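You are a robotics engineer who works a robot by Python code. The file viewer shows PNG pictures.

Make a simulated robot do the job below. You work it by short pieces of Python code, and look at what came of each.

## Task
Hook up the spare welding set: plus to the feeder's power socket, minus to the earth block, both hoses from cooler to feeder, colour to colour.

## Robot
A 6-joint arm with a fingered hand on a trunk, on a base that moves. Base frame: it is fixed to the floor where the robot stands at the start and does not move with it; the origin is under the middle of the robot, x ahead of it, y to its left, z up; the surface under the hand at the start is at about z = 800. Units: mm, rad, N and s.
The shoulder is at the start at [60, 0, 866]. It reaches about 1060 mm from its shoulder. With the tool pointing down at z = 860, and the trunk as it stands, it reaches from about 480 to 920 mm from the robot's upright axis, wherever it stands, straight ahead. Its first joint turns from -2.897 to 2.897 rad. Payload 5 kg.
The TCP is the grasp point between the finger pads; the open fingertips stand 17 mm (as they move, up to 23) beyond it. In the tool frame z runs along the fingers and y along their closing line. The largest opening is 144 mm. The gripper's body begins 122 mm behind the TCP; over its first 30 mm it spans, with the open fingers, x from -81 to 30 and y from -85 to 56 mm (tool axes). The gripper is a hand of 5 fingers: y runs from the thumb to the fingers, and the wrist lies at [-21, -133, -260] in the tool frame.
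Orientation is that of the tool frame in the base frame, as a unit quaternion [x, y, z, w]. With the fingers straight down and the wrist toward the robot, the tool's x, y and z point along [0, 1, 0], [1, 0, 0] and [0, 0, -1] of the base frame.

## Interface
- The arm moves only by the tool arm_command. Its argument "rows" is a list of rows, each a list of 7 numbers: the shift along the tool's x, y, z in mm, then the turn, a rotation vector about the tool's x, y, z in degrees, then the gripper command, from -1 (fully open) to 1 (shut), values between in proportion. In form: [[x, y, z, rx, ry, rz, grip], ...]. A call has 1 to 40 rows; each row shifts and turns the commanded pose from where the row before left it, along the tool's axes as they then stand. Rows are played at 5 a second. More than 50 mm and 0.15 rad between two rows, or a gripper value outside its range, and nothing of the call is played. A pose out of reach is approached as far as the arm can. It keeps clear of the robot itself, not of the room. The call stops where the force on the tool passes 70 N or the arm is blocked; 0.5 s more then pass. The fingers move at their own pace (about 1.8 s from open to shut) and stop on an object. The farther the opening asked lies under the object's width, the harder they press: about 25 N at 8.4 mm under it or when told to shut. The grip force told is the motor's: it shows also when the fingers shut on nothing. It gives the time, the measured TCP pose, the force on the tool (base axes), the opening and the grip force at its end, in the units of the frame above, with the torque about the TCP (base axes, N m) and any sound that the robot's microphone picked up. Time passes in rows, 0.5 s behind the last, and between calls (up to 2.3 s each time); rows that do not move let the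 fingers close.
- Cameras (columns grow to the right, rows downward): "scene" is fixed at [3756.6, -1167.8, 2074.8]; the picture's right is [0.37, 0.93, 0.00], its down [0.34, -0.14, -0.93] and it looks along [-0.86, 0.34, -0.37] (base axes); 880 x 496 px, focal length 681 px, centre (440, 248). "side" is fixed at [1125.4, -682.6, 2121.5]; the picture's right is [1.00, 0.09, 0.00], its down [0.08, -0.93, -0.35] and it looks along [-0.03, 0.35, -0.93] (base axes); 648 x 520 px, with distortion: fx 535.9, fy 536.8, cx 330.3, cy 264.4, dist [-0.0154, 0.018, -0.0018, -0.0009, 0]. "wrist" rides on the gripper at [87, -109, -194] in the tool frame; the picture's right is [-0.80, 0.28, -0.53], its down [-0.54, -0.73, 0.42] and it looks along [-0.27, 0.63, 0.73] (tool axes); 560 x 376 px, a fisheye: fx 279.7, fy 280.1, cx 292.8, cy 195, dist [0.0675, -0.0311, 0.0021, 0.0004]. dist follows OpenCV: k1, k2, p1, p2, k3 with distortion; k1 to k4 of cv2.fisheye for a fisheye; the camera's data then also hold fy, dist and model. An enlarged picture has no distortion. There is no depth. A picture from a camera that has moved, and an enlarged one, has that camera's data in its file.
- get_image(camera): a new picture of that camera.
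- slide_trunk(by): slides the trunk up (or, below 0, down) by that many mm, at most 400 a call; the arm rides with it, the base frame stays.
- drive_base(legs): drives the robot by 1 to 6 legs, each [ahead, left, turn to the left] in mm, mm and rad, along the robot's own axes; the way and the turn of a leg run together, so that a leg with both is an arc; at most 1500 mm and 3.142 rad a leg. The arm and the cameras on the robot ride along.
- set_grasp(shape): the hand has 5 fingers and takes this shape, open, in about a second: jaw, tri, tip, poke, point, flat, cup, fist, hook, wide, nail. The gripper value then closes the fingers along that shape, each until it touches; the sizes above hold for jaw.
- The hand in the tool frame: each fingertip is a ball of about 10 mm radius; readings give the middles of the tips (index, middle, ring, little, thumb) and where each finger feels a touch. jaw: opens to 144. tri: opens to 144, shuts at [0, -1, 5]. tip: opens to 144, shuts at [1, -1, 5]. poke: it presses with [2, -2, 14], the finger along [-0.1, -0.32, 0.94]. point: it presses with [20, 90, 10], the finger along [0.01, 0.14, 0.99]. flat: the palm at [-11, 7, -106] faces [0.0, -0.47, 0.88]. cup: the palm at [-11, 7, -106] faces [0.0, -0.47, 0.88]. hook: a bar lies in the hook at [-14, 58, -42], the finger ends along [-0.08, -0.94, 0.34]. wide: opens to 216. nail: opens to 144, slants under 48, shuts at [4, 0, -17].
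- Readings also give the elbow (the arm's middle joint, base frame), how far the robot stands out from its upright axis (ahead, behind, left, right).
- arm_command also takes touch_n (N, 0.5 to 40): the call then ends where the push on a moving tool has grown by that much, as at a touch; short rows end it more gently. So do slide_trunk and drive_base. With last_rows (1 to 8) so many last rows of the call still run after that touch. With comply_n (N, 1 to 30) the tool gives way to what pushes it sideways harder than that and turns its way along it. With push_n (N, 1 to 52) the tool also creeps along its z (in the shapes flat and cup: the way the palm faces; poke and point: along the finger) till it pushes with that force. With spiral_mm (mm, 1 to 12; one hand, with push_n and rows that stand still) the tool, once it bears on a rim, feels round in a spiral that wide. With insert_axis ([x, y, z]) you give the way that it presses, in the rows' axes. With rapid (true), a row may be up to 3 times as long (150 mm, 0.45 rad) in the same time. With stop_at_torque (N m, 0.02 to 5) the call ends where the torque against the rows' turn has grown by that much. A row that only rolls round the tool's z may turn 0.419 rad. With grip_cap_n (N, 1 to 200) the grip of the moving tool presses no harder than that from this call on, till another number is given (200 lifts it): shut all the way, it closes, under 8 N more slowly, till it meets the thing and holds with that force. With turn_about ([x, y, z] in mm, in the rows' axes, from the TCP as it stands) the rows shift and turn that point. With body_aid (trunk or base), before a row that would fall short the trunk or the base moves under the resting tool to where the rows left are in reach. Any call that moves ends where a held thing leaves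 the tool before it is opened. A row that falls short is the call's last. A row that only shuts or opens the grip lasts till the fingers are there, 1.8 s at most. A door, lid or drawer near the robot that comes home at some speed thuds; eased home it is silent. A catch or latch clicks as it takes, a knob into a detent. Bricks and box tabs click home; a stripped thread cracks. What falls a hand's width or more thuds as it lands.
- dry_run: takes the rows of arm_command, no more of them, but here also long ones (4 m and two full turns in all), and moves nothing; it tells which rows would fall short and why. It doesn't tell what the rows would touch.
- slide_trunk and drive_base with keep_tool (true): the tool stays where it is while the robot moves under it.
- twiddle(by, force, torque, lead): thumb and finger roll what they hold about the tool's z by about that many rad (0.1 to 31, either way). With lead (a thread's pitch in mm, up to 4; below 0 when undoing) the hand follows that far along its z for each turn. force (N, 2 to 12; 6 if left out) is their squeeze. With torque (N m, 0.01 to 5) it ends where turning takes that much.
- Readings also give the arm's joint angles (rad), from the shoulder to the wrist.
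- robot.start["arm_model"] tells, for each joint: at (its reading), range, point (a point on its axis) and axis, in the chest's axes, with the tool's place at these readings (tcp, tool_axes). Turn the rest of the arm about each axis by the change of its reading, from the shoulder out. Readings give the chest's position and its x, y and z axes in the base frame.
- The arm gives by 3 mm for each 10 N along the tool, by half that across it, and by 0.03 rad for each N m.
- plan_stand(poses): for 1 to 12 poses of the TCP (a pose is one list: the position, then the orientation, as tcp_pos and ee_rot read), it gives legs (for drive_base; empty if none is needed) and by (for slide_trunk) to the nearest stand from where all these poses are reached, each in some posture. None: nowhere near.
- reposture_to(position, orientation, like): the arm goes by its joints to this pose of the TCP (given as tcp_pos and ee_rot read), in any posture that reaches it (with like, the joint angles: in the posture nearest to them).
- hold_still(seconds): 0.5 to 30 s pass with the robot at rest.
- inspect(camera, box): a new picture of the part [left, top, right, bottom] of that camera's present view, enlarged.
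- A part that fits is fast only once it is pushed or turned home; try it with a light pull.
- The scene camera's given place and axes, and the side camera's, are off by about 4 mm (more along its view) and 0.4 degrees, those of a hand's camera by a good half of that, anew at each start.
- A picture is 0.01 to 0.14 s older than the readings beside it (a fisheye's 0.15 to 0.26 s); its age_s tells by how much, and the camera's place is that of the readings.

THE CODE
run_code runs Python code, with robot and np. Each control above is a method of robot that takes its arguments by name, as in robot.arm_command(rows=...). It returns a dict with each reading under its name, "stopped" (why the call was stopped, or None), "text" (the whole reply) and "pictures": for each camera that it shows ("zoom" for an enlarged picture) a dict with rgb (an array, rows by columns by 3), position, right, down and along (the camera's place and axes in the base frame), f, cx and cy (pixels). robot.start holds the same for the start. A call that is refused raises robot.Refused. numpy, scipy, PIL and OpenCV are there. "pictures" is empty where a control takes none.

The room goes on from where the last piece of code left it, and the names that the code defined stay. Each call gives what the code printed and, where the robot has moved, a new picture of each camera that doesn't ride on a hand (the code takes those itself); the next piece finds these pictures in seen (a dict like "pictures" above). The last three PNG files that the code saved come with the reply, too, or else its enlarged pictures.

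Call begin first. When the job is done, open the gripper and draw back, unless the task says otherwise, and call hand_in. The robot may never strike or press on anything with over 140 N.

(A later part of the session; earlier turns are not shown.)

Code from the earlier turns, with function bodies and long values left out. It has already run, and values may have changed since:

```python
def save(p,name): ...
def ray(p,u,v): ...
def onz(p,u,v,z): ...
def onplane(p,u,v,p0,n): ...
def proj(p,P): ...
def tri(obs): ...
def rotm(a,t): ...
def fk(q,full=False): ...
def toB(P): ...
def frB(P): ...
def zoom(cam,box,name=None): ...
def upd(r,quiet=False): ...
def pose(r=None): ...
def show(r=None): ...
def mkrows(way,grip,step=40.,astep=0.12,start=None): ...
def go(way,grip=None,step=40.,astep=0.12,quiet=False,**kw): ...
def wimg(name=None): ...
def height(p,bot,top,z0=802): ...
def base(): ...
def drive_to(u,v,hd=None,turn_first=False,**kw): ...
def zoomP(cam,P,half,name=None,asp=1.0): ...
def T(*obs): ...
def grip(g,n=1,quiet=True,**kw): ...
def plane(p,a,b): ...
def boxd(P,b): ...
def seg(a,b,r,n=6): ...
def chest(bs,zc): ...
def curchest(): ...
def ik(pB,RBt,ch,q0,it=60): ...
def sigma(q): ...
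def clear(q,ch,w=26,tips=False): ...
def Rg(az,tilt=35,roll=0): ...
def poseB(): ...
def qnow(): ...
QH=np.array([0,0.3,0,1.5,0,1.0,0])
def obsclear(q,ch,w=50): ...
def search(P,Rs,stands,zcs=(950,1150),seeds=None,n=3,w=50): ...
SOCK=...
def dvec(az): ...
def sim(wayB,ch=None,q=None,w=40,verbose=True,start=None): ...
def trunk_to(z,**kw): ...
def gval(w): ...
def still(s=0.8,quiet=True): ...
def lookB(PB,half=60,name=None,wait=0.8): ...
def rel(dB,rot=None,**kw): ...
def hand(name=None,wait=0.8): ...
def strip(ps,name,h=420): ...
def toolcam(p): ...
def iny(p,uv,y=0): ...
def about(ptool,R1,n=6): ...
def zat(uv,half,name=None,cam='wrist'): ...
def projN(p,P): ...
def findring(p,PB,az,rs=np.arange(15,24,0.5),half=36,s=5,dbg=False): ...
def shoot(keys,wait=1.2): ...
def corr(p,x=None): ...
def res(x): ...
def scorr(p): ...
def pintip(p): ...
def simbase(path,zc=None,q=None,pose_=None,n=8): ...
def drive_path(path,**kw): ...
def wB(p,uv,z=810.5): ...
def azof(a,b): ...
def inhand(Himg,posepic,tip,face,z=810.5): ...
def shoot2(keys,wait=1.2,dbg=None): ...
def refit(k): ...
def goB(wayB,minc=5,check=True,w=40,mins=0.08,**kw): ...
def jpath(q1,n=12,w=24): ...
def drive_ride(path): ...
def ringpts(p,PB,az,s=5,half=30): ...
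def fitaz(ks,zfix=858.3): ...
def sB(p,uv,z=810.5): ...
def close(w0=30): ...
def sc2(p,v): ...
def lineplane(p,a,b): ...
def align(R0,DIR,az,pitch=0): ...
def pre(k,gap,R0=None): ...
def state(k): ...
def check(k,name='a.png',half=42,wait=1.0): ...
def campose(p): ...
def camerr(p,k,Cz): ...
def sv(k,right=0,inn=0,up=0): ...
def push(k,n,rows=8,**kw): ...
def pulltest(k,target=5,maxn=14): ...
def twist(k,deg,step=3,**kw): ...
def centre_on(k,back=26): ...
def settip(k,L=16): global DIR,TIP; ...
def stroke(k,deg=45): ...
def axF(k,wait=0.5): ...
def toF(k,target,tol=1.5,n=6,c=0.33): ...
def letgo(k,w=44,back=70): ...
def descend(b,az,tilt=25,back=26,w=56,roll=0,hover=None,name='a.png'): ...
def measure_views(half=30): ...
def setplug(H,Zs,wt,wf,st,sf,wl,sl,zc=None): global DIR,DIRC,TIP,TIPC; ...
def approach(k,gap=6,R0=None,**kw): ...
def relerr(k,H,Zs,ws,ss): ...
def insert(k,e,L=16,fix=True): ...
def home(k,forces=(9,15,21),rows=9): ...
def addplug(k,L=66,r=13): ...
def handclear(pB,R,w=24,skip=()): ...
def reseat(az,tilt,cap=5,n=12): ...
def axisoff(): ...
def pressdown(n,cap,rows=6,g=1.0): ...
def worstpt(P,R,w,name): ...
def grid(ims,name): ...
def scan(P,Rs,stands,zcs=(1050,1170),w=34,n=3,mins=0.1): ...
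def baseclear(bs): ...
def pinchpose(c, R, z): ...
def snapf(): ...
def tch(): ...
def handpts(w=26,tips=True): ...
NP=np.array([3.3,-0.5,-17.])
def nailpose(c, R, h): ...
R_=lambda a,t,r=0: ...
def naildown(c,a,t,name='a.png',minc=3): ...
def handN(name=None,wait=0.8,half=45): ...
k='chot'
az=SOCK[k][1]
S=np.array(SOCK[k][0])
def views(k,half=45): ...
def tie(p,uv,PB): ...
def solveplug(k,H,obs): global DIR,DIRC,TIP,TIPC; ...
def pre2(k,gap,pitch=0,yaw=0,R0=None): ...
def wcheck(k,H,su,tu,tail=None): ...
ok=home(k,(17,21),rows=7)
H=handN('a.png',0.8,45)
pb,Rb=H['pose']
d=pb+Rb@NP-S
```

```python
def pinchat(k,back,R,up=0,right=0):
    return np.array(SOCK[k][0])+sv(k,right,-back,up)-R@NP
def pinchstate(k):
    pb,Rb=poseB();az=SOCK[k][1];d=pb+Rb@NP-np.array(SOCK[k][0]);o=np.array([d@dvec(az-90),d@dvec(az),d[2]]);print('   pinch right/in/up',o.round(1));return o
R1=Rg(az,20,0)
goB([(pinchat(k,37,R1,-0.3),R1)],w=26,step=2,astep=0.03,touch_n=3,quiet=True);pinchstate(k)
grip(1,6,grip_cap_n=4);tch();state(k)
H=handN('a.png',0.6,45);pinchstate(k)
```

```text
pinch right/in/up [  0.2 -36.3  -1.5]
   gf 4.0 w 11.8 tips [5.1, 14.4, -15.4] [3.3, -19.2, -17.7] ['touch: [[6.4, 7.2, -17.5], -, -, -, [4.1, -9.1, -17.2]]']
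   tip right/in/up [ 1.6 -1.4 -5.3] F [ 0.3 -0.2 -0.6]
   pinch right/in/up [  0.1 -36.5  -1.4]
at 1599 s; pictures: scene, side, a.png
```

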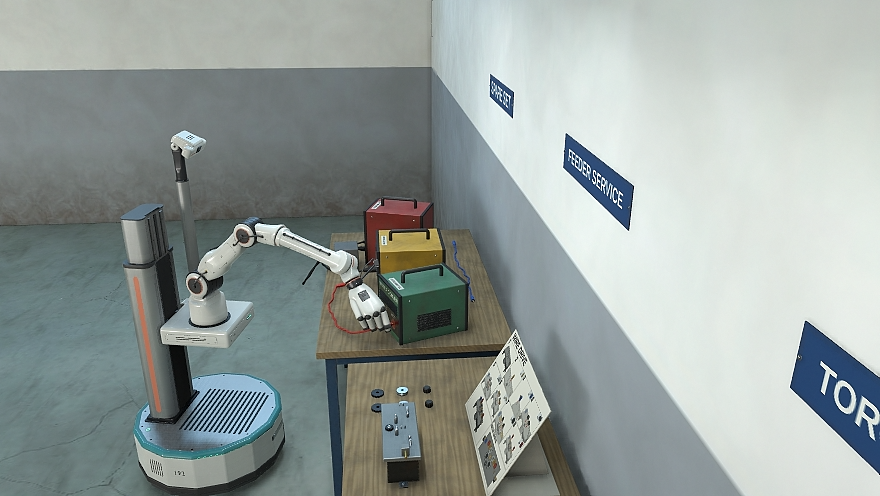

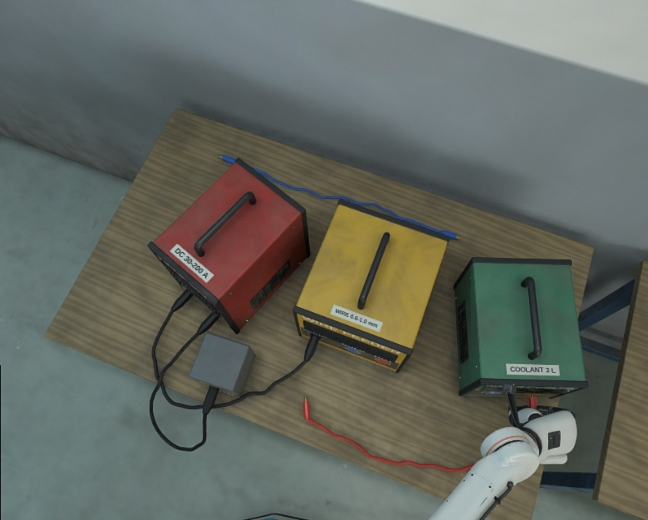

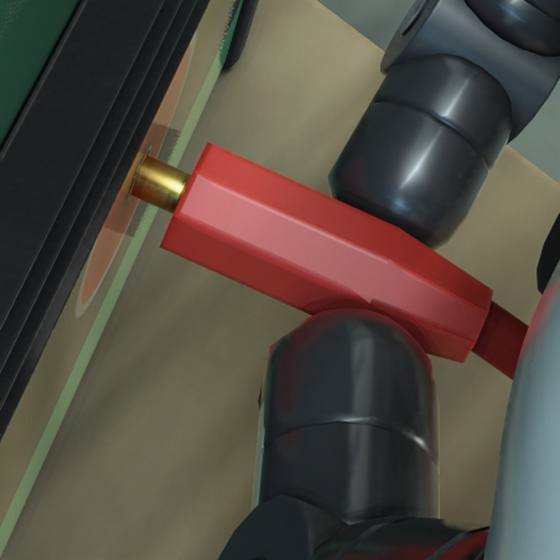

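```python
grip(1,2,grip_cap_n=12);grip(1,3,grip_cap_n=200);tch()
settip(k,6.5);state(k)
ok=home(k,(12,18,22,25),rows=7);tch();print(ok)
H=handN('a.png',0.6,45);Zs=zoomP('side',frB(S-dvec(az)*10),14,'b.png',648/520)
```

```text
gf 25.0 w 8.9 tips [5.0, 13.0, -15.5] [2.7, -16.7, -17.4] ['touch: [[5.2, 7.5, -18.3], -, -, -, [4.0, -9.7, -17.3]]']
   tip right/in/up [-0.   6.5  0. ] F [ 0.3 -0.3  0.4]
t 1602.2 stop None | B [1161.1  256.1  839.6] F_B [  4.1 -11.1  -0.3] M_B [ 0.21  0.07 -0.04] w 8.6 gf 24.6 q [ 0.25  0.7   0.    1.13 -0.57  0.76  0.91]
    mean force: [1.15, -8.23, -0.04] / touch: [[4.9, 5.9, -17.8], -, -, -, [3.2, -8.8, -16.8]] / joints allow a turn about the tool's z of: [0.524, -0.349] / stops so far: 1, the hardest at 118 N
   tip right/in/up [ 2.7 11.9 -0.1] F [  0.2 -11.8  -0.3]
t 1604.1 stop None | B [1164.2  257.1  837.8] F_B [  9.8 -15.8  -0.7] M_B [ 0.23  0.43 -0.84] w 8.6 gf 24.5 q [ 0.25  0.72  0.    1.1  -0.58  0.78  0.92]
    mean force: [0.95, -14.25, 0.27] / touch: [[16.5, 3.9, -17.2], -, -, -, [4.4, -10.1, -17.0]] / joints allow a turn about the tool's z of: [0.524, -0.349] / heard: snap / stops so far: 1, the hardest at 118 N
   tip right/in/up [ 6.9 11.8 -1.8] F [  4.  -18.2  -0.7]
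   gf 24.5 w 8.6 tips [17.0, 11.1, -16.0] [1.9, -17.5, -17.7] ['touch: [[16.5, 3.9, -17.2], -, -, -, [4.4, -10.1, -17.0]]']
True
at 1605 s; pictures: scene, side, a.png, b.png
```

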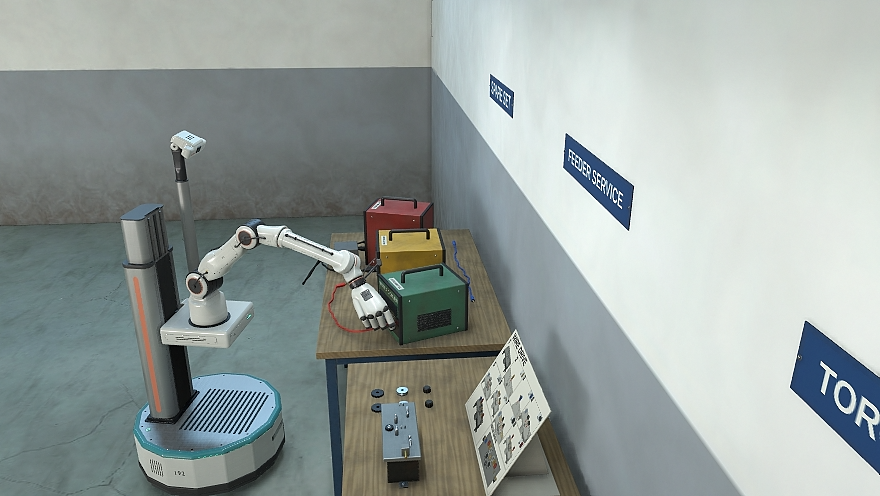

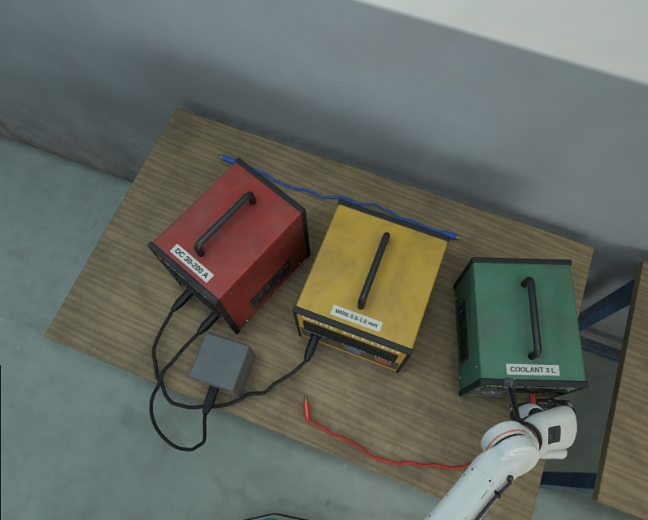

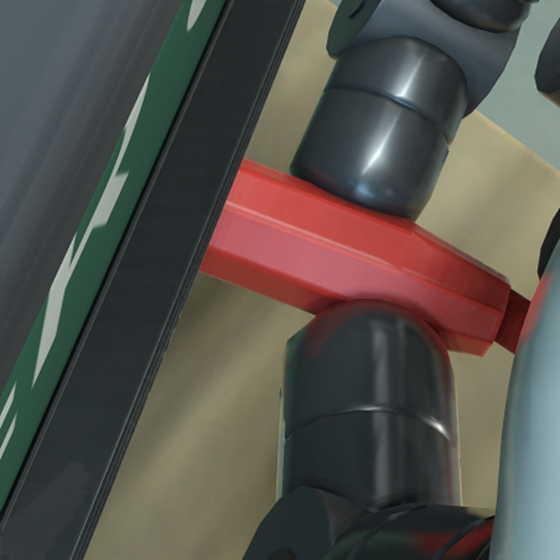

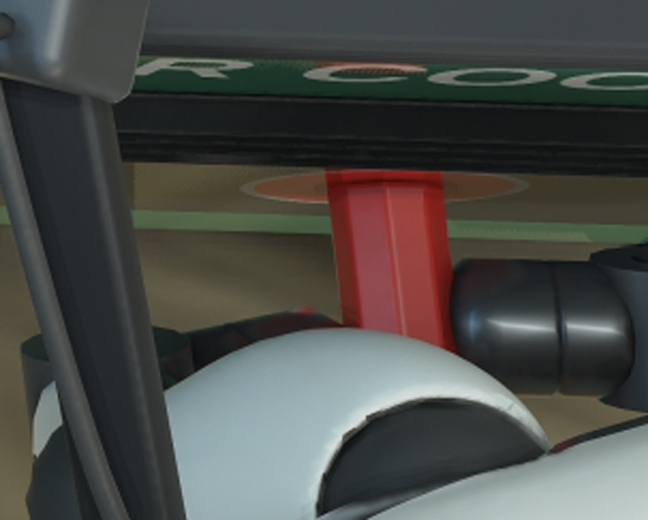

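```python
toF(k,-6);tch();toF(k,5);tch()
Zs=zoomP('side',frB(S-dvec(az)*10),14,'b.png',648/520)
toF(k,-0.5);state(k)
grip(1,2,grip_cap_n=3);grip(gval(30),3,grip_cap_n=200);tch()
pb,Rb=poseB()
goB([(pb+sv(k,0,-20,15),Rb)],w=30,step=4,touch_n=4,quiet=True)
goB([(pb+sv(k,0,-70,90),Rb)],w=30,step=15,quiet=True)
addplug('chot',L=45,r=9)
p=lookB(S,50,'a.png')
Zs=zoom('side',[260,330,600,520],'c.png')
```

```text
toF -6 [(-8.3, 17.3), (-5.3, 17.5)]
   gf 25.5 w 7.7 tips [7.0, 12.9, -15.8] [-2.1, -16.3, -18.2] ['touch: [[7.5, 6.1, -17.2], -, -, -, [-1.8, -9.0, -18.0]]']
  toF 5 [(-1.9, 19.5), (3.3, 19.3), (5.0, 19.2)]
   gf 24.9 w 8.4 tips [5.1, 12.5, -17.0] [-4.4, -17.4, -18.5] ['touch: [[4.6, 6.3, -17.1], -, -, -, [-2.7, -9.0, -17.6]]']
  toF -0.5 [(5.3, 19.2), (3.0, 19.4), (-0.0, 19.6)]
   tip right/in/up [ 1.7 19.6  2.3] F [4.8 1.1 0.8]
   gf 0.0 w 30.4 tips [2.3, 24.9, -15.8] [3.1, -27.1, -16.7] []
at 1619 s; pictures: scene, side, b.png, a.png, c.png
```

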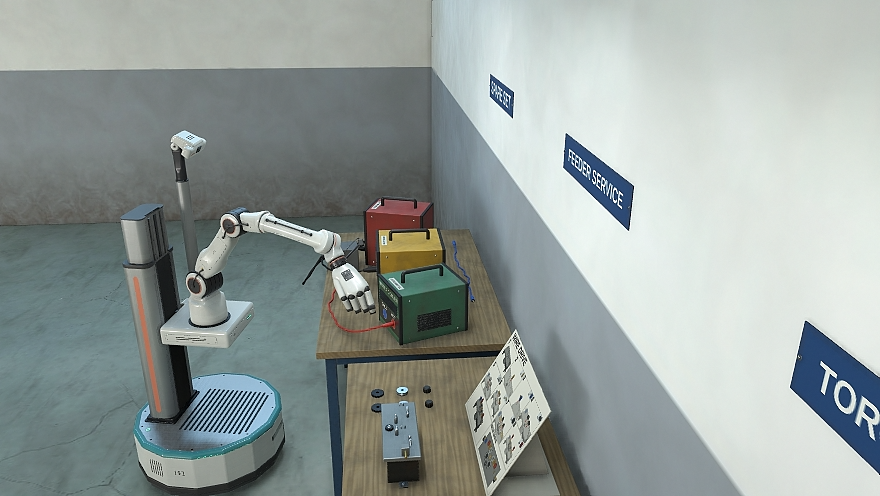

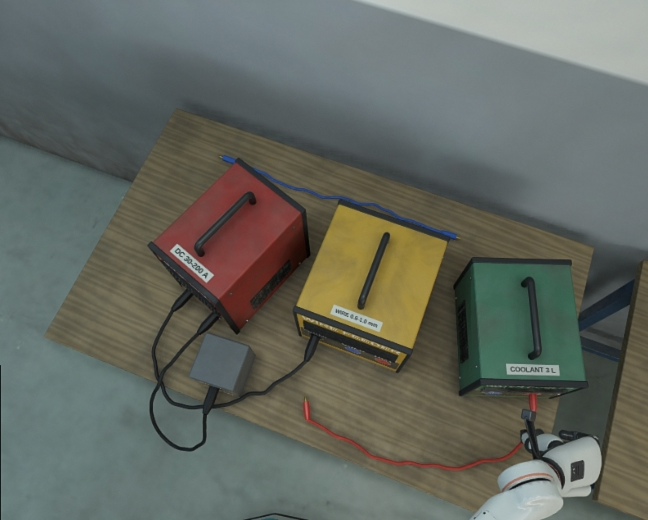

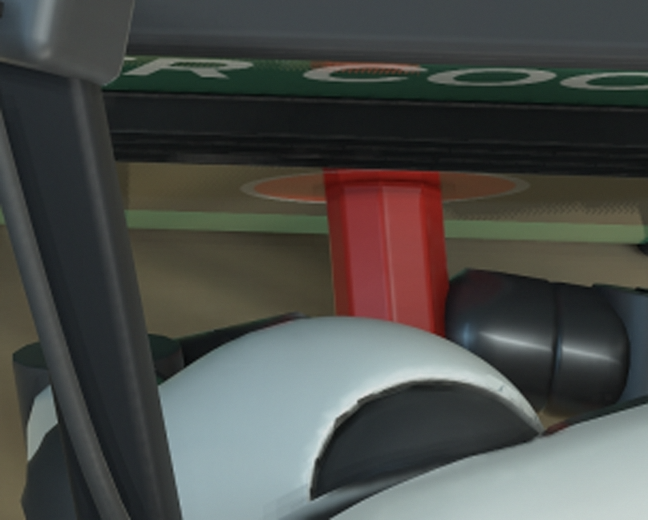

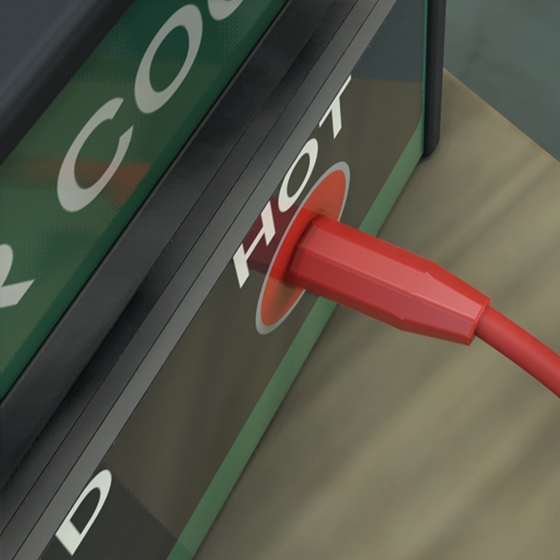

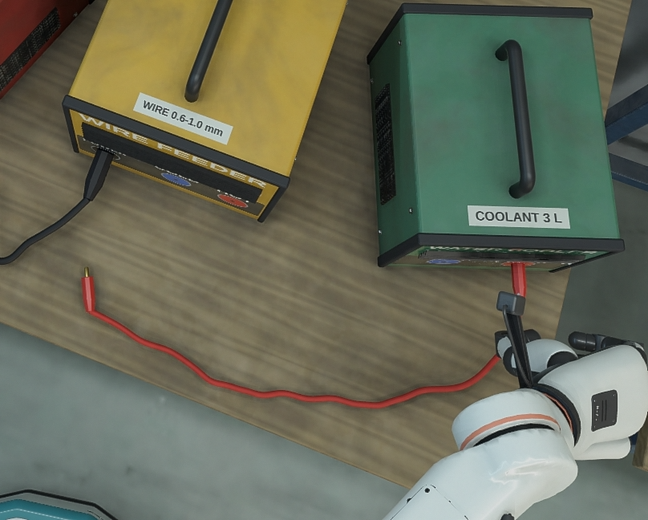

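```python
for kk in ('fhot','fcold'):
  for back in (22,28,34):
    print(kk,back,[(t,handclear(pinchat(kk,back,Rg(90.3,t,0)),Rg(90.3,t,0),14)[0]) for t in (20,24,28,32,36)])
Zs=zoom('side',[270,380,345,440],'a.png')
for bs in [(560,-620,90),(660,-620,90),(760,-620,90),(860,-620,90)]:
    ch=chest(bs,860);out=[]
    for P,R in [(nailpose((665,62),Rg(115,27),12),Rg(115,27)),(pinchat('fhot',25,Rg(90.3,30)),Rg(90.3,30))]:
        q,e=ik(P,R,ch,QH,80);out.append((q.round(2).tolist(),round(e,3),round(float(sigma(q)),2)))
    print(bs,out)
```

```text
fhot 22 [(20, (-25, 'yel')), (24, (-11, 'yel')), (28, (3, 'yel')), (32, (9, 'yel')), (36, (10, 'yel'))]
fhot 28 [(20, (-19, 'yel')), (24, (-5, 'yel')), (28, (9, 'yel')), (32, (15, 'yel')), (36, (16, 'yel'))]
fhot 34 [(20, (-13, 'yel')), (24, (1, 'yel')), (28, (15, 'yel')), (32, (21, 'yel')), (36, (22, 'yel'))]
fcold 22 [(20, (-25, 'yel')), (24, (-11, 'yel')), (28, (3, 'yel')), (32, (9, 'yel')), (36, (10, 'yel'))]
fcold 28 [(20, (-19, 'yel')), (24, (-5, 'yel')), (28, (9, 'yel')), (32, (15, 'yel')), (36, (16, 'yel'))]
fcold 34 [(20, (-13, 'yel')), (24, (1, 'yel')), (28, (15, 'yel')), (32, (21, 'yel')), (36, (22, 'yel'))]
(560, -620, 90) [([0.09, 0.12, 0.0, 2.02, -1.04, 0.51, 1.81], 0.0, 0.18), ([0.17, 0.58, 0.0, 1.28, -1.04, 0.97, 1.73], 0.0, 0.27)]
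(660, -620, 90) [([-0.13, 0.13, 0.0, 2.02, -1.16, 0.69, 1.98], 0.0, 0.24), ([0.01, 0.55, 0.0, 1.33, -1.13, 1.09, 1.84], 0.0, 0.29)]
(760, -620, 90) [([-0.34, 0.19, 0.0, 1.94, -1.21, 0.88, 2.06], 0.0, 0.3), ([-0.15, 0.57, 0.0, 1.3, -1.19, 1.23, 1.91], 0.0, 0.29)]
(860, -620, 90) [([-0.53, 0.3, 0.0, 1.8, -1.22, 1.05, 2.09], 0.0, 0.34), ([-0.3, 0.64, 0.0, 1.19, -1.24, 1.4, 1.92], 0.0, 0.27)]
at 1619 s; pictures: a.png
```

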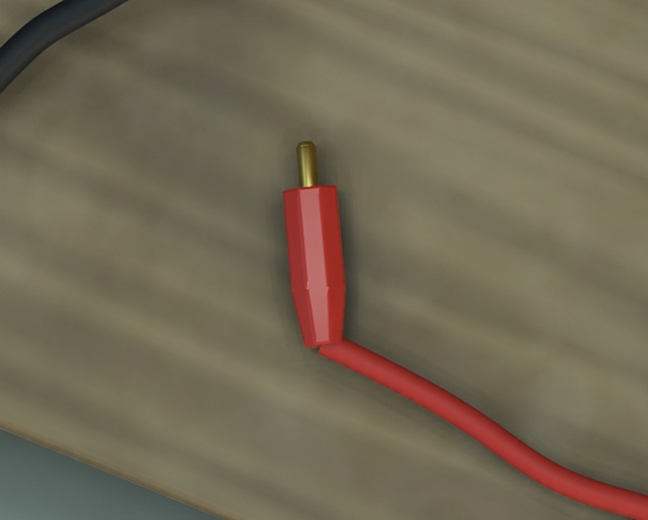

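```python
tl=sB(Zs,(324,343),807);fc=sB(Zs,(310,190),807);tp=sB(Zs,(306,142),807);print(tl,fc,tp,azof(tp,tl))
a=azof(tp,tl);c=fc-dvec(a)*22
goB([([1050,100,1020],Rg(105,25))],w=30,step=30,quiet=True)
drive_ride([(740,-620,90)])
trunk_to(860)
R1=Rg(a,28,0.5)
goB([([720,50,950],R1),(nailpose(c+dvec(a+90)*18,R1,70),R1)],w=30,step=20,astep=0.08)
p=lookB(c,55,'a.png')
```

```text
[681.325  45.933 807.   ] [662.44   82.123 807.   ] [656.528  93.687 807.   ] 117.44165099673918
t 1622.3 stop None | B [ 883.5   76.6 1018.8] F_B [-0.   0.7  0.2] M_B [0.01 0.01 0.02] w 30.4 gf 0.0 q [ 0.18  0.04  0.    1.64 -0.65  0.92  1.02]
    stops so far: 1, the hardest at 118 N
   base [ 737.8 -618.9   90.1]
t 1623.5 stop None | B [883.   77.3 979.6] F_B [-0.3  0.1 -0.5] M_B [ 0.01  0.01 -0.03] w 30.4 gf 0.0 q [ 0.18  0.04  0.    1.64 -0.64  0.91  1.01]
    stops so far: 1, the hardest at 118 N
   chest 859.4
sim: err 0.000 smin 0.30 jump 0.10 [(66, 'bench'), (156, 'earth')] [-0.31  0.07  0.    1.93 -1.1   0.89  1.87]
t 1626.9 stop None | B [655.7  58.  849. ] F_B [-0.2  0.3 -0.6] M_B [ 0.01 -0.02  0.01] w 30.4 gf 0.1 q [-0.31  0.07  0.    1.94 -1.1   0.89  1.88]
    joints allow a turn about the tool's z of: [2.793, -0.698] / stops so far: 1, the hardest at 118 N
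at 1628 s; pictures: scene, side, a.png
```

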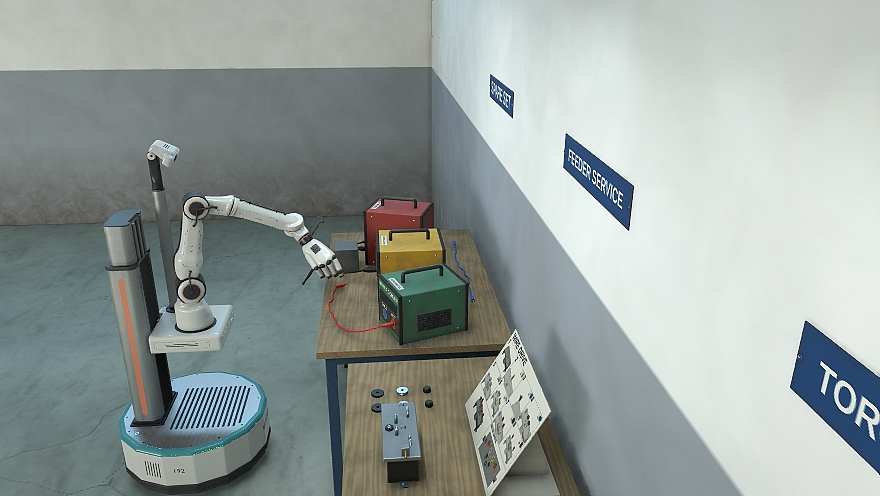

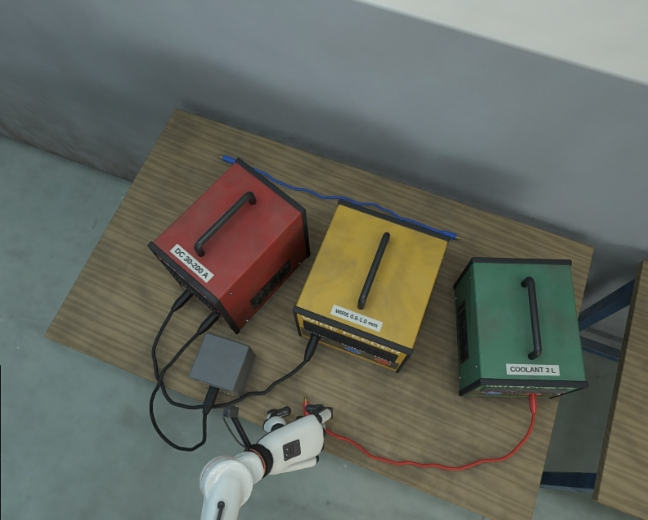

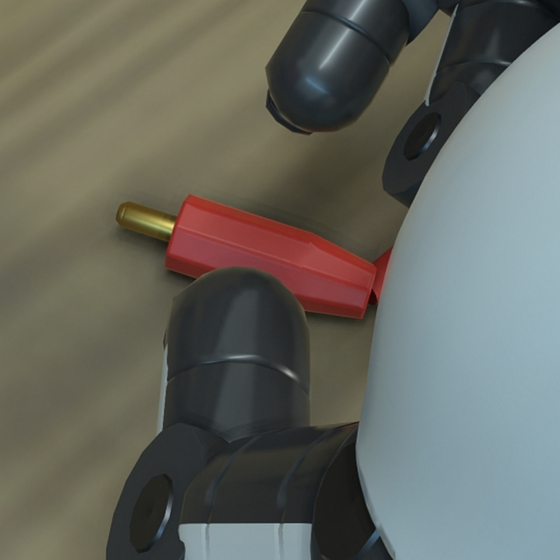

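```python
tp=wB(p,(120,214),807);fc=wB(p,(180,231),807);tl=wB(p,(369,290),807);print(tl,fc,tp,azof(tp,tl),np.linalg.norm(fc-tl),np.linalg.norm(tp-fc))
a=azof(tp,tl);c=fc-dvec(a)*21
p=naildown(c,a,28)
Sc=zoomP('scene',frB(c+[0,0,20]),16,'b.png',880/496)
```

```text
[681.012  42.742 807.   ] [661.62  79.23 807.  ] [655.08   90.727 807.   ] 118.38738623286508 41.321225802422816 13.225791057371744
sim: err 0.000 smin 0.26 jump 0.09 [(20, 'bench'), (142, 'earth')] [-0.27  0.12  0.    1.99 -1.15  0.76  2.  ]
t 1630.8 stop None | B [670.   66.1 807.1] F_B [ 1.1 -0.2 -0.2] M_B [-0.02  0.06  0.03] w 30.4 gf 0.1 q [-0.27  0.12  0.    1.99 -1.15  0.76  1.98]
    joints allow a turn about the tool's z of: [2.793, -0.524] / stops so far: 1, the hardest at 118 N
t 1634.4 stop None | B [668.1  65.  794.1] F_B [-0.1  0.7  6.5] M_B [-0.06  0.03  0.02] w 25.5 gf 0.0 q [-0.27  0.13  0.    2.01 -1.19  0.73  2.05]
    mean force: [-0.01, 0.33, 2.9] / touch: [[-3.3, 16.4, -8.9], -, -, -, [-2.5, -18.1, -6.6]] / joints allow a turn about the tool's z of: [2.793, -0.524] / stops so far: 1, the hardest at 118 N
    tips [3.4, 22.0, -16.9] [2.7, -24.2, -18.6]
   gf 0.0 w 25.5 tips [3.4, 22.0, -16.9] [2.7, -24.2, -18.6] ['touch: [[-3.3, 16.4, -8.9], -, -, -, [-2.5, -18.1, -6.6]]']
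ball height 12.121784055209105
at 1635 s; pictures: scene, side, a.png, b.png
```

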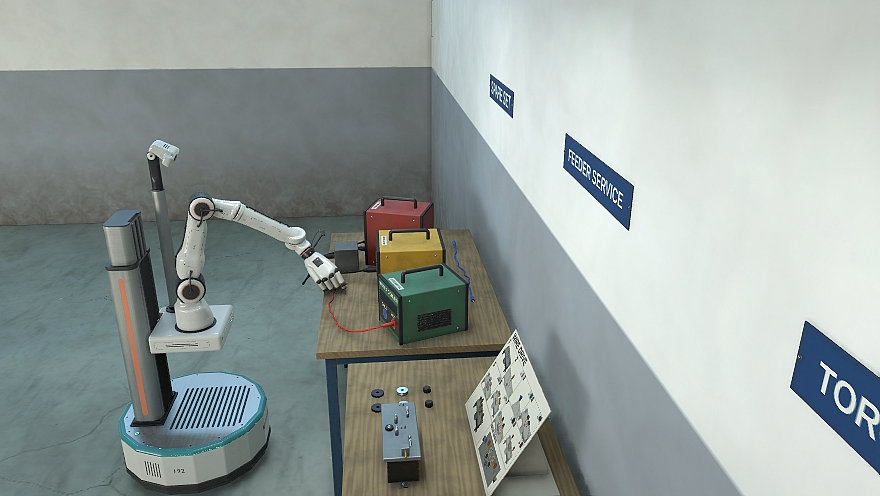

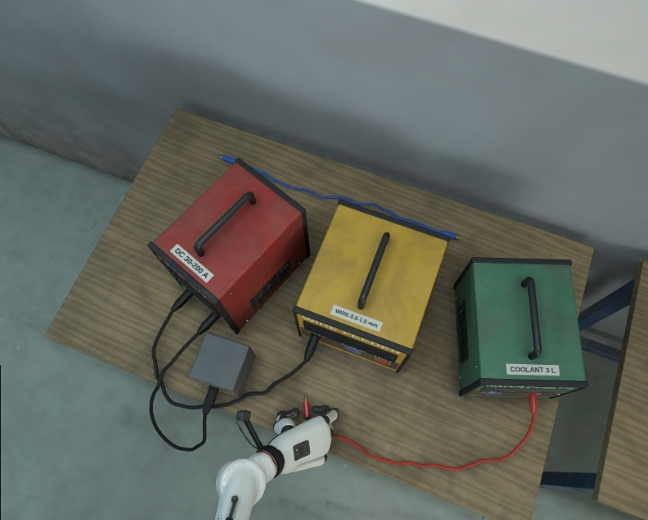

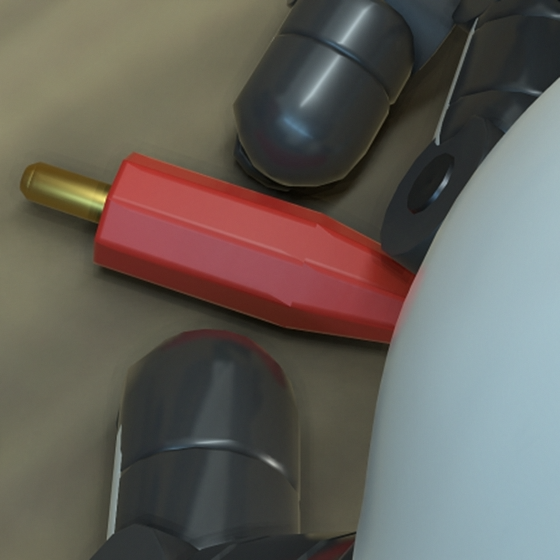

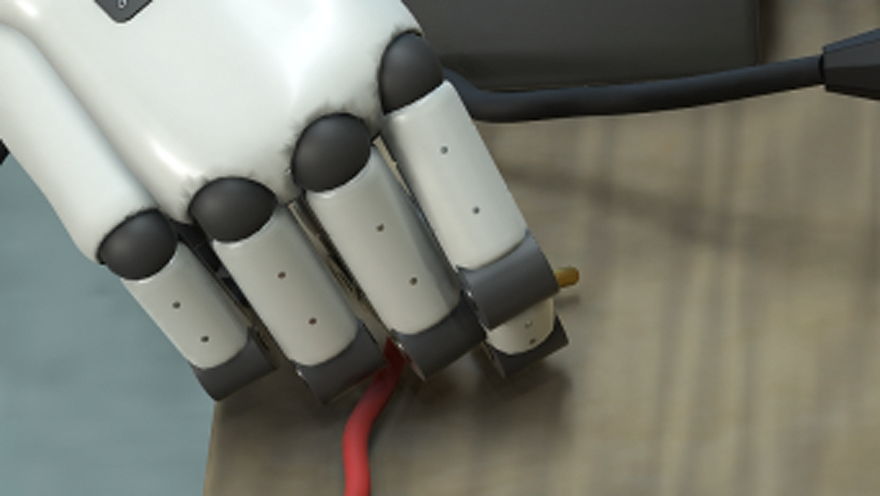

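```python
r=pressdown(3,5,7);r=pressdown(3,14,3);tch()
rel([0,0,16],step=4,quiet=True);tch()
k='fhot';az=SOCK[k][1];S=np.array(SOCK[k][0])
R0=Rg(az,30,0)
goB([(nailpose((720,100),Rg(105,29),50),Rg(105,29)),(pinchat(k,68,R0,2),R0)],w=14,step=8,astep=0.05);tch()
H,Sc,Zs=views(k,60)
```

```text
t 1637.1 stop None | B [667.8  66.2 793.8] F_B [-0.7 -0.4  3.5] M_B [-0.05 -0.03  0.02] w 10.6 gf 4.6 q [-0.27  0.13  0.    2.01 -1.18  0.73  2.05]
    mean force: [-0.31, -0.41, 3.28] / touch: [[3.5, 7.5, -15.0], -, -, -, [0.4, -11.0, -11.6]] / joints allow a turn about the tool's z of: [2.793, -0.524] / stops so far: 1, the hardest at 118 N
    tips [4.1, 14.9, -15.6] [3.8, -19.4, -17.9]
t 1638.0 stop None | B [667.7  66.2 793.7] F_B [0.2 0.9 1.7] M_B [-0.01 -0.    0.02] w 8.6 gf 14.2 q [-0.27  0.13  0.    2.01 -1.18  0.73  2.05]
    mean force: [-0.16, -0.47, 2.18] / touch: [[3.9, 5.9, -16.1], -, -, -, [2.5, -10.0, -15.1]] / joints allow a turn about the tool's z of: [2.793, -0.524] / stops so far: 1, the hardest at 118 N
    tips [4.5, 13.9, -14.9] [4.7, -17.2, -19.2]
   gf 14.2 w 8.6 tips [4.5, 13.9, -14.9] [4.7, -17.2, -19.2] ['touch: [[3.9, 5.9, -16.1], -, -, -, [2.5, -10.0, -15.1]]']
   gf 6.5 w 9.0 tips [4.5, 13.9, -14.9] [2.9, -17.8, -17.8] ['touch: [[3.6, 5.2, -16.1], -, -, -, [3.2, -9.5, -16.3]]']
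sim: err 0.000 smin 0.29 jump 0.09 [(30, 'bench'), (126, 'yel')] [-0.12  0.42  0.    1.51 -1.2   1.16  1.97]
t 1644.0 stop None | B [800.9 168.6 842.2] F_B [-0.3 -0.2  0. ] M_B [-0.01 -0.01  0.03] w 9.0 gf 5.9 q [-0.12  0.42  0.    1.51 -1.19  1.15  1.97]
    touch: [[4.1, 4.7, -15.9], -, -, -, [3.4, -9.1, -15.1]] / joints allow a turn about the tool's z of: [2.443, -1.047] / stops so far: 1, the hardest at 118 N
   gf 5.9 w 9.0 tips [4.5, 13.9, -14.9] [2.9, -17.8, -17.8] ['touch: [[4.1, 4.7, -15.9], -, -, -, [3.4, -9.1, -15.1]]']
at 1645 s; pictures: scene, side, a.png, b.png, c.png
```

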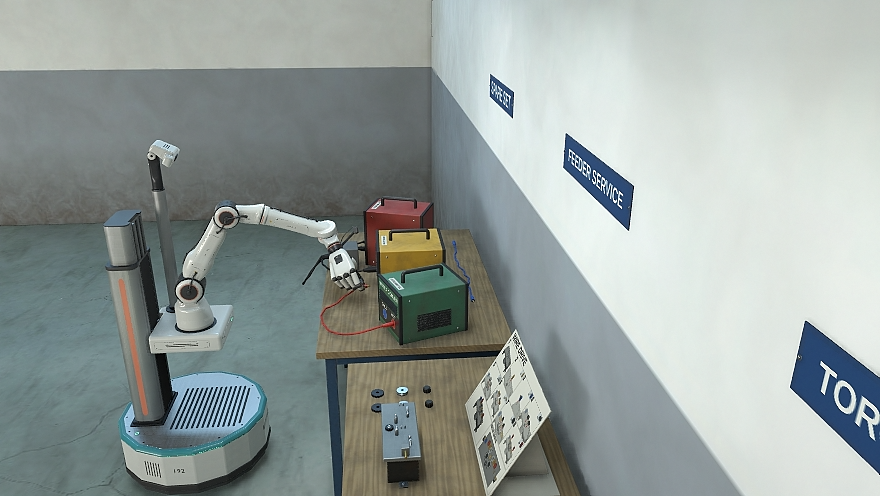

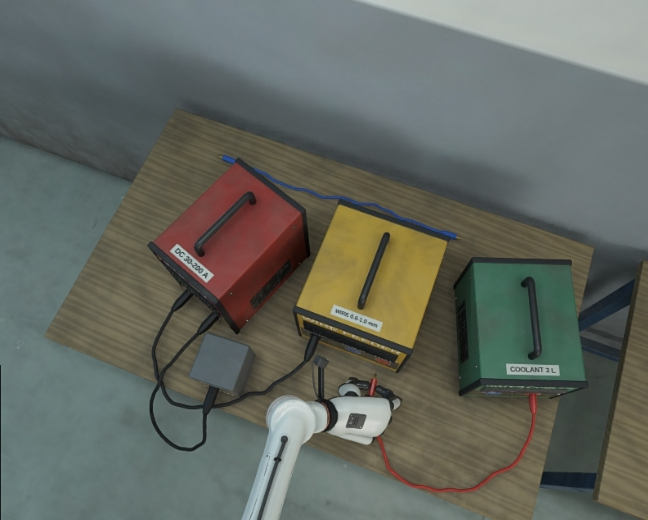

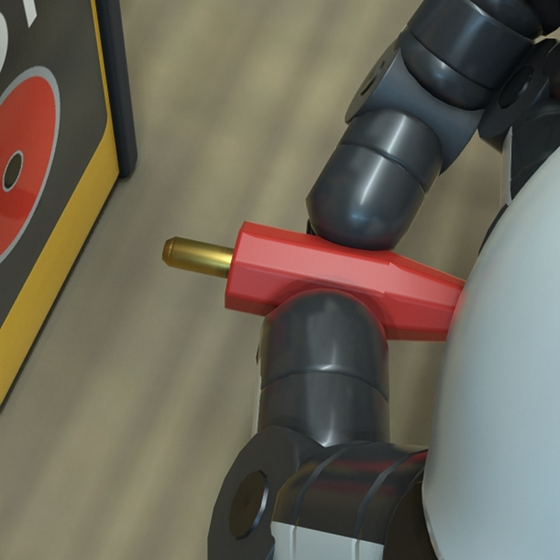

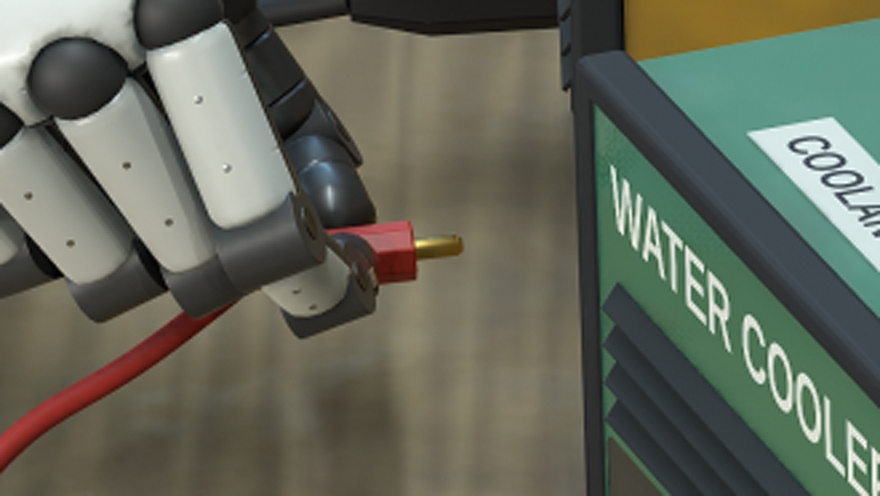

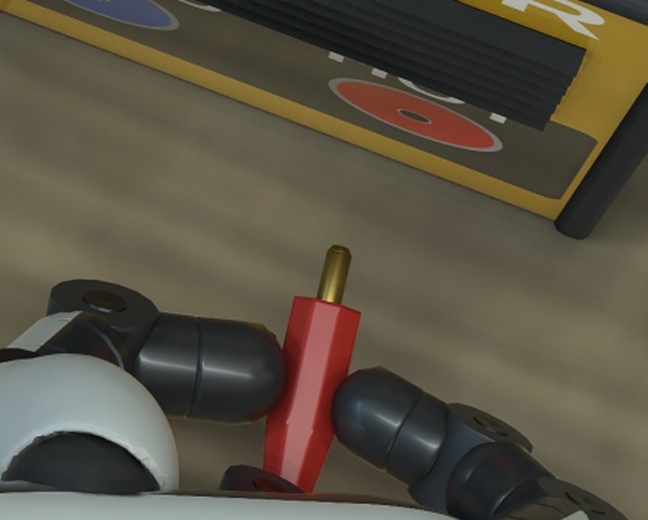

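```python
er=solveplug(k,H,[(H,(13,171),(166,251),((166,251),(462,310))),(Zs,(414,116),(340,247),((340,247),(292,490))),(Sc,None,None,((414,248),(463,245)))])
for g in (-6.5,-13):
    P,R=pre2(k,g,1);print(g,handclear(P,R,14))
```

```text
shift 2.3  shift 7.7
 tip right/in/up [ -5.8 -32.7  -1.7] res [0.4, 0.4] yaw 6.7 pitch -1.4 lineres [ 1.  -1.1 -0.5]
 TIP [31.1 -4.7  2. ] DIR [ 0.846 -0.114  0.521] t 31.6
-6.5 [(11, 'yel'), (52, 'bench'), (64, 'yelH')]
-13 [(4, 'yel'), (52, 'bench'), (57, 'yelH')]
at 1645 s; pictures: none, as the robot has not moved
```

```python
P,R=pre2(k,24,0.5);P2,_=pre2(k,9,0.5)
goB([(P,R),(P2,R)],w=14,step=4,astep=0.03);tch()
H,Sc,Zs=views(k,45)
```

```text
sim: err 0.000 smin 0.31 jump 0.07 [(25, 'yel'), (96, 'yel')] [-0.14  0.53  0.    1.36 -1.25  1.29  2.03]
t 1647.2 stop None | B [803.6 191.8 843.5] F_B [ 0.5 -0.5  0. ] M_B [0.   0.02 0.02] w 9.1 gf 6.6 q [-0.14  0.53  0.    1.36 -1.24  1.29  2.01]
    touch: [[3.5, 4.6, -15.7], -, -, -, [3.3, -9.6, -16.0]] / joints allow a turn about the tool's z of: [1.222, -1.222] / stops so far: 1, the hardest at 118 N
   gf 6.6 w 9.1 tips [4.5, 13.9, -14.9] [5.4, -18.3, -17.6] ['touch: [[3.5, 4.6, -15.7], -, -, -, [3.3, -9.6, -16.0]]']
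at 1648 s; pictures: scene, side, a.png, b.png, c.png
```

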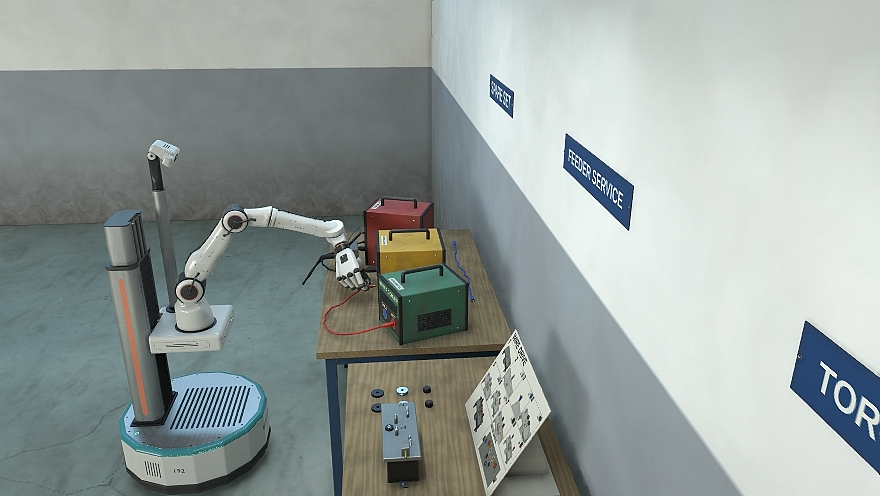

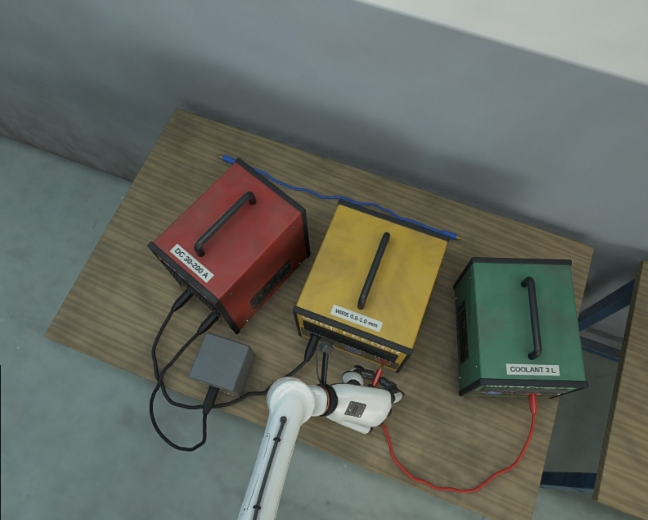

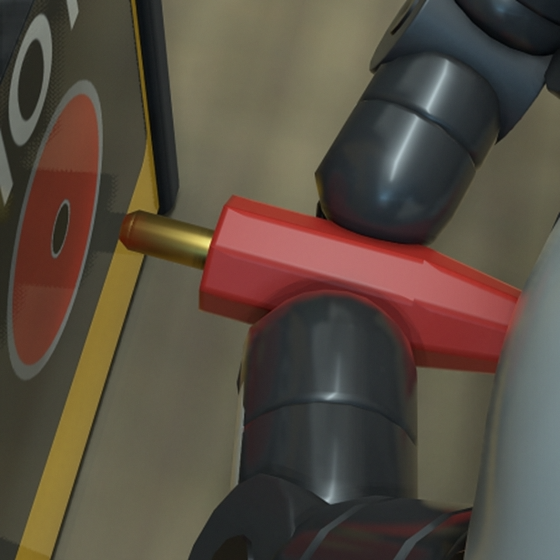

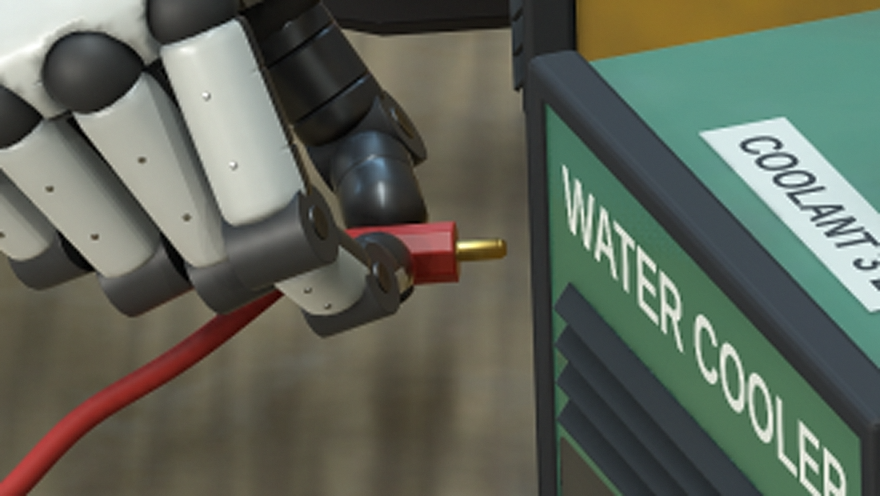

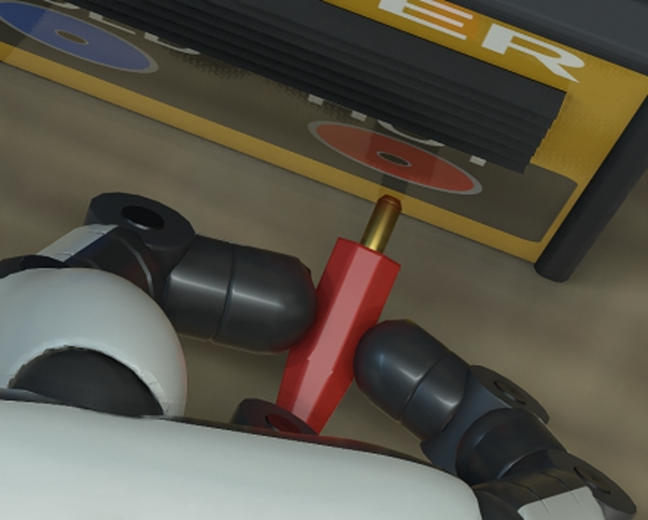

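```python
er=solveplug(k,H,[(H,(61,229),(123,229),((123,229),(515,330))),(Zs,(394,160),(390,198),((390,198),(299,425))),(Sc,None,None,((458,251),(507,248)))])
rel(sv(k,-er[0],-er[1]-3.5,-er[2]),step=2,quiet=True)
H=handN('a.png',1.0,40);Zs=zoomP('side',frB(S),14,'b.png',648/520);tch()
```

```text
shift 1.1  shift 7.8
 tip right/in/up [ 1.9 -8.1 -0.3] res [0.0, 0.0] yaw -3.1 pitch 2.6 lineres [ 0.3 -0.3 -0.1]
 TIP [32.  -3.4  3.7] DIR [ 0.871 -0.056  0.487] t 29.2
   gf 5.8 w 9.1 tips [4.5, 13.9, -14.9] [3.7, -18.3, -17.8] ['touch: [[3.5, 4.9, -16.1], -, -, -, [3.3, -7.9, -15.8]]']
at 1650 s; pictures: scene, side, a.png, b.png
```

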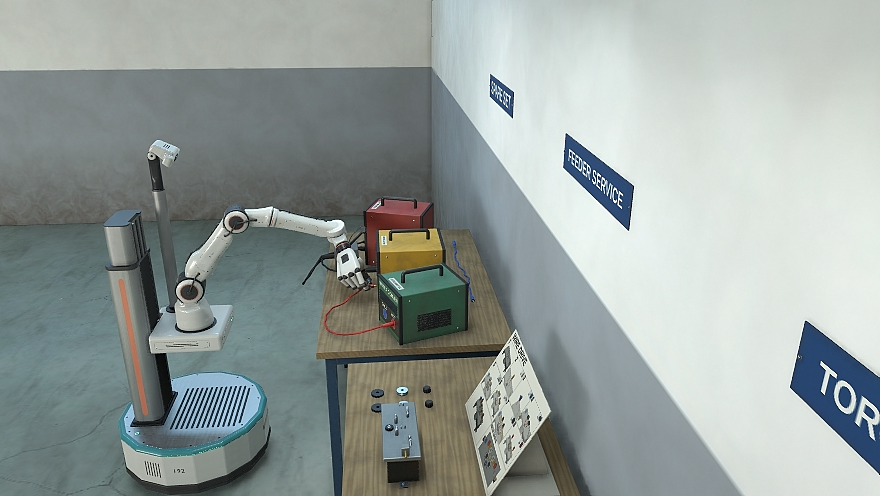

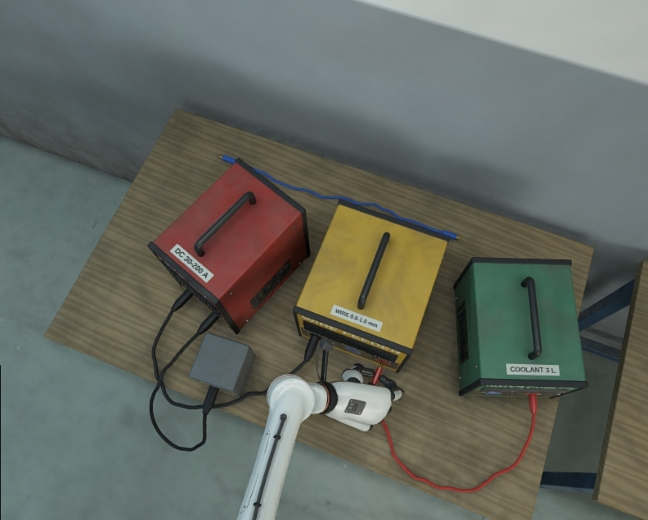

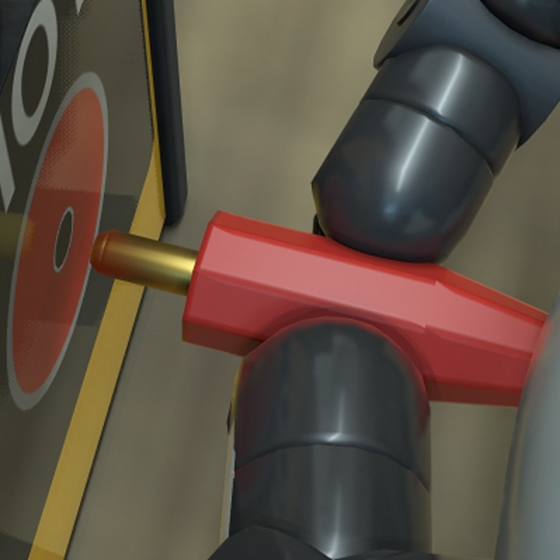

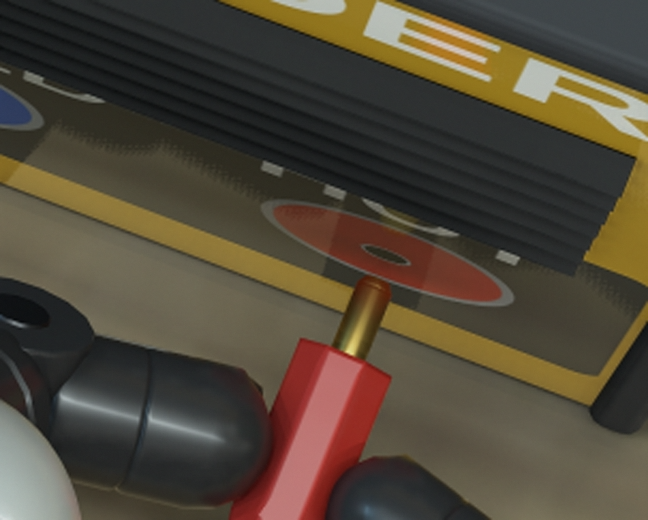

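```python
er=solveplug(k,H,[(H,(64,240),(96,251),((96,251),(535,370))),(Zs,(385,255),(375,281),((375,281),(276,520))),(Sc,None,None,((458,251),(507,248)))])
r=rel(sv(k,-er[0],-er[1]+7,-er[2]),step=1.0,touch_n=3.0);s=state(k);tch()
if s[1]>2.5:
    grip(1,2,grip_cap_n=20)
    home(k,(6,10),rows=8);tch()
H=handN('a.png',0.8,40);Zs=zoomP('side',frB(S),14,'b.png',648/520)
```

```text
shift 1.0  shift 7.7
 tip right/in/up [-0.1 -4.  -1. ] res [0.1, 0.1] yaw -3.7 pitch 3.0 lineres [ 0.3 -0.3 -0.2]
 TIP [31.  -4.8  4.9] DIR [ 0.875 -0.045  0.483] t 28.9
t 1652.8 stop stopped in row 11: the force on the tool changed by as much as was asked; the commanded pose now lies on the row's line, as far along as the tool got | B [804.  203.4 844.5] F_B [ 0.2 -0.1 -0.1] M_B [-0.02 -0.02 -0.02] w 7.6 gf 9.4 q [-0.14  0.56  0.    1.31 -1.24  1.3   1.99]
    touch: [[4.2, 5.1, -15.9], -, -, -, [1.0, -8.8, -14.1]] / joints allow a turn about the tool's z of: [1.047, -1.222] / stops so far: 1, the hardest at 118 N / stopped in row 11: the force on the tool changed by as much as was asked; the commanded pose now lies on the row's line, as far along as the tool got
   tip right/in/up [ 0.9  3.7 -1.1] F [ 0.2 -0.1 -0.1]
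   gf 9.4 w 7.6 tips [4.9, 11.7, -15.8] [3.1, -19.0, -17.5] ['touch: [[4.2, 5.1, -15.9], -, -, -, [1.0, -8.8, -14.1]]']
t 1655.2 stop None | B [802.7 205.7 845.7] F_B [ 0.8 -5.9 -0.8] M_B [ 0.08  0.   -0.02] w 6.5 gf 19.4 q [-0.14  0.57  0.    1.3  -1.24  1.3   1.99]
    mean force: [-0.33, -4.38, 0.0] / touch: [[5.3, 4.5, -13.2], -, -, -, [4.0, -9.8, -12.4]] / joints allow a turn about the tool's z of: [0.873, -1.222] / stops so far: 1, the hardest at 118 N
   tip right/in/up [-0.2  6.   0.1] F [ 0.7 -5.9 -0.8]
t 1657.2 stop None | B [803.  206.8 846.1] F_B [ 0.4 -9.5 -0.1] M_B [ 0.12  0.02 -0.04] w 6.5 gf 19.8 q [-0.14  0.57  0.    1.29 -1.24  1.31  1.98]
    mean force: [-1.62, -8.23, 0.1] / touch: [[4.9, 6.0, -13.5], -, -, -, [4.0, -8.8, -11.9]] / joints allow a turn about the tool's z of: [0.873, -1.222] / stops so far: 1, the hardest at 118 N
   tip right/in/up [0.1 7.1 0.5] F [ 0.4 -9.5 -0.1]
   gf 19.8 w 6.5 tips [6.7, 11.9, -16.2] [3.6, -16.3, -17.9] ['touch: [[4.9, 6.0, -13.5], -, -, -, [4.0, -8.8, -11.9]]']
at 1658 s; pictures: scene, side, a.png, b.png
```

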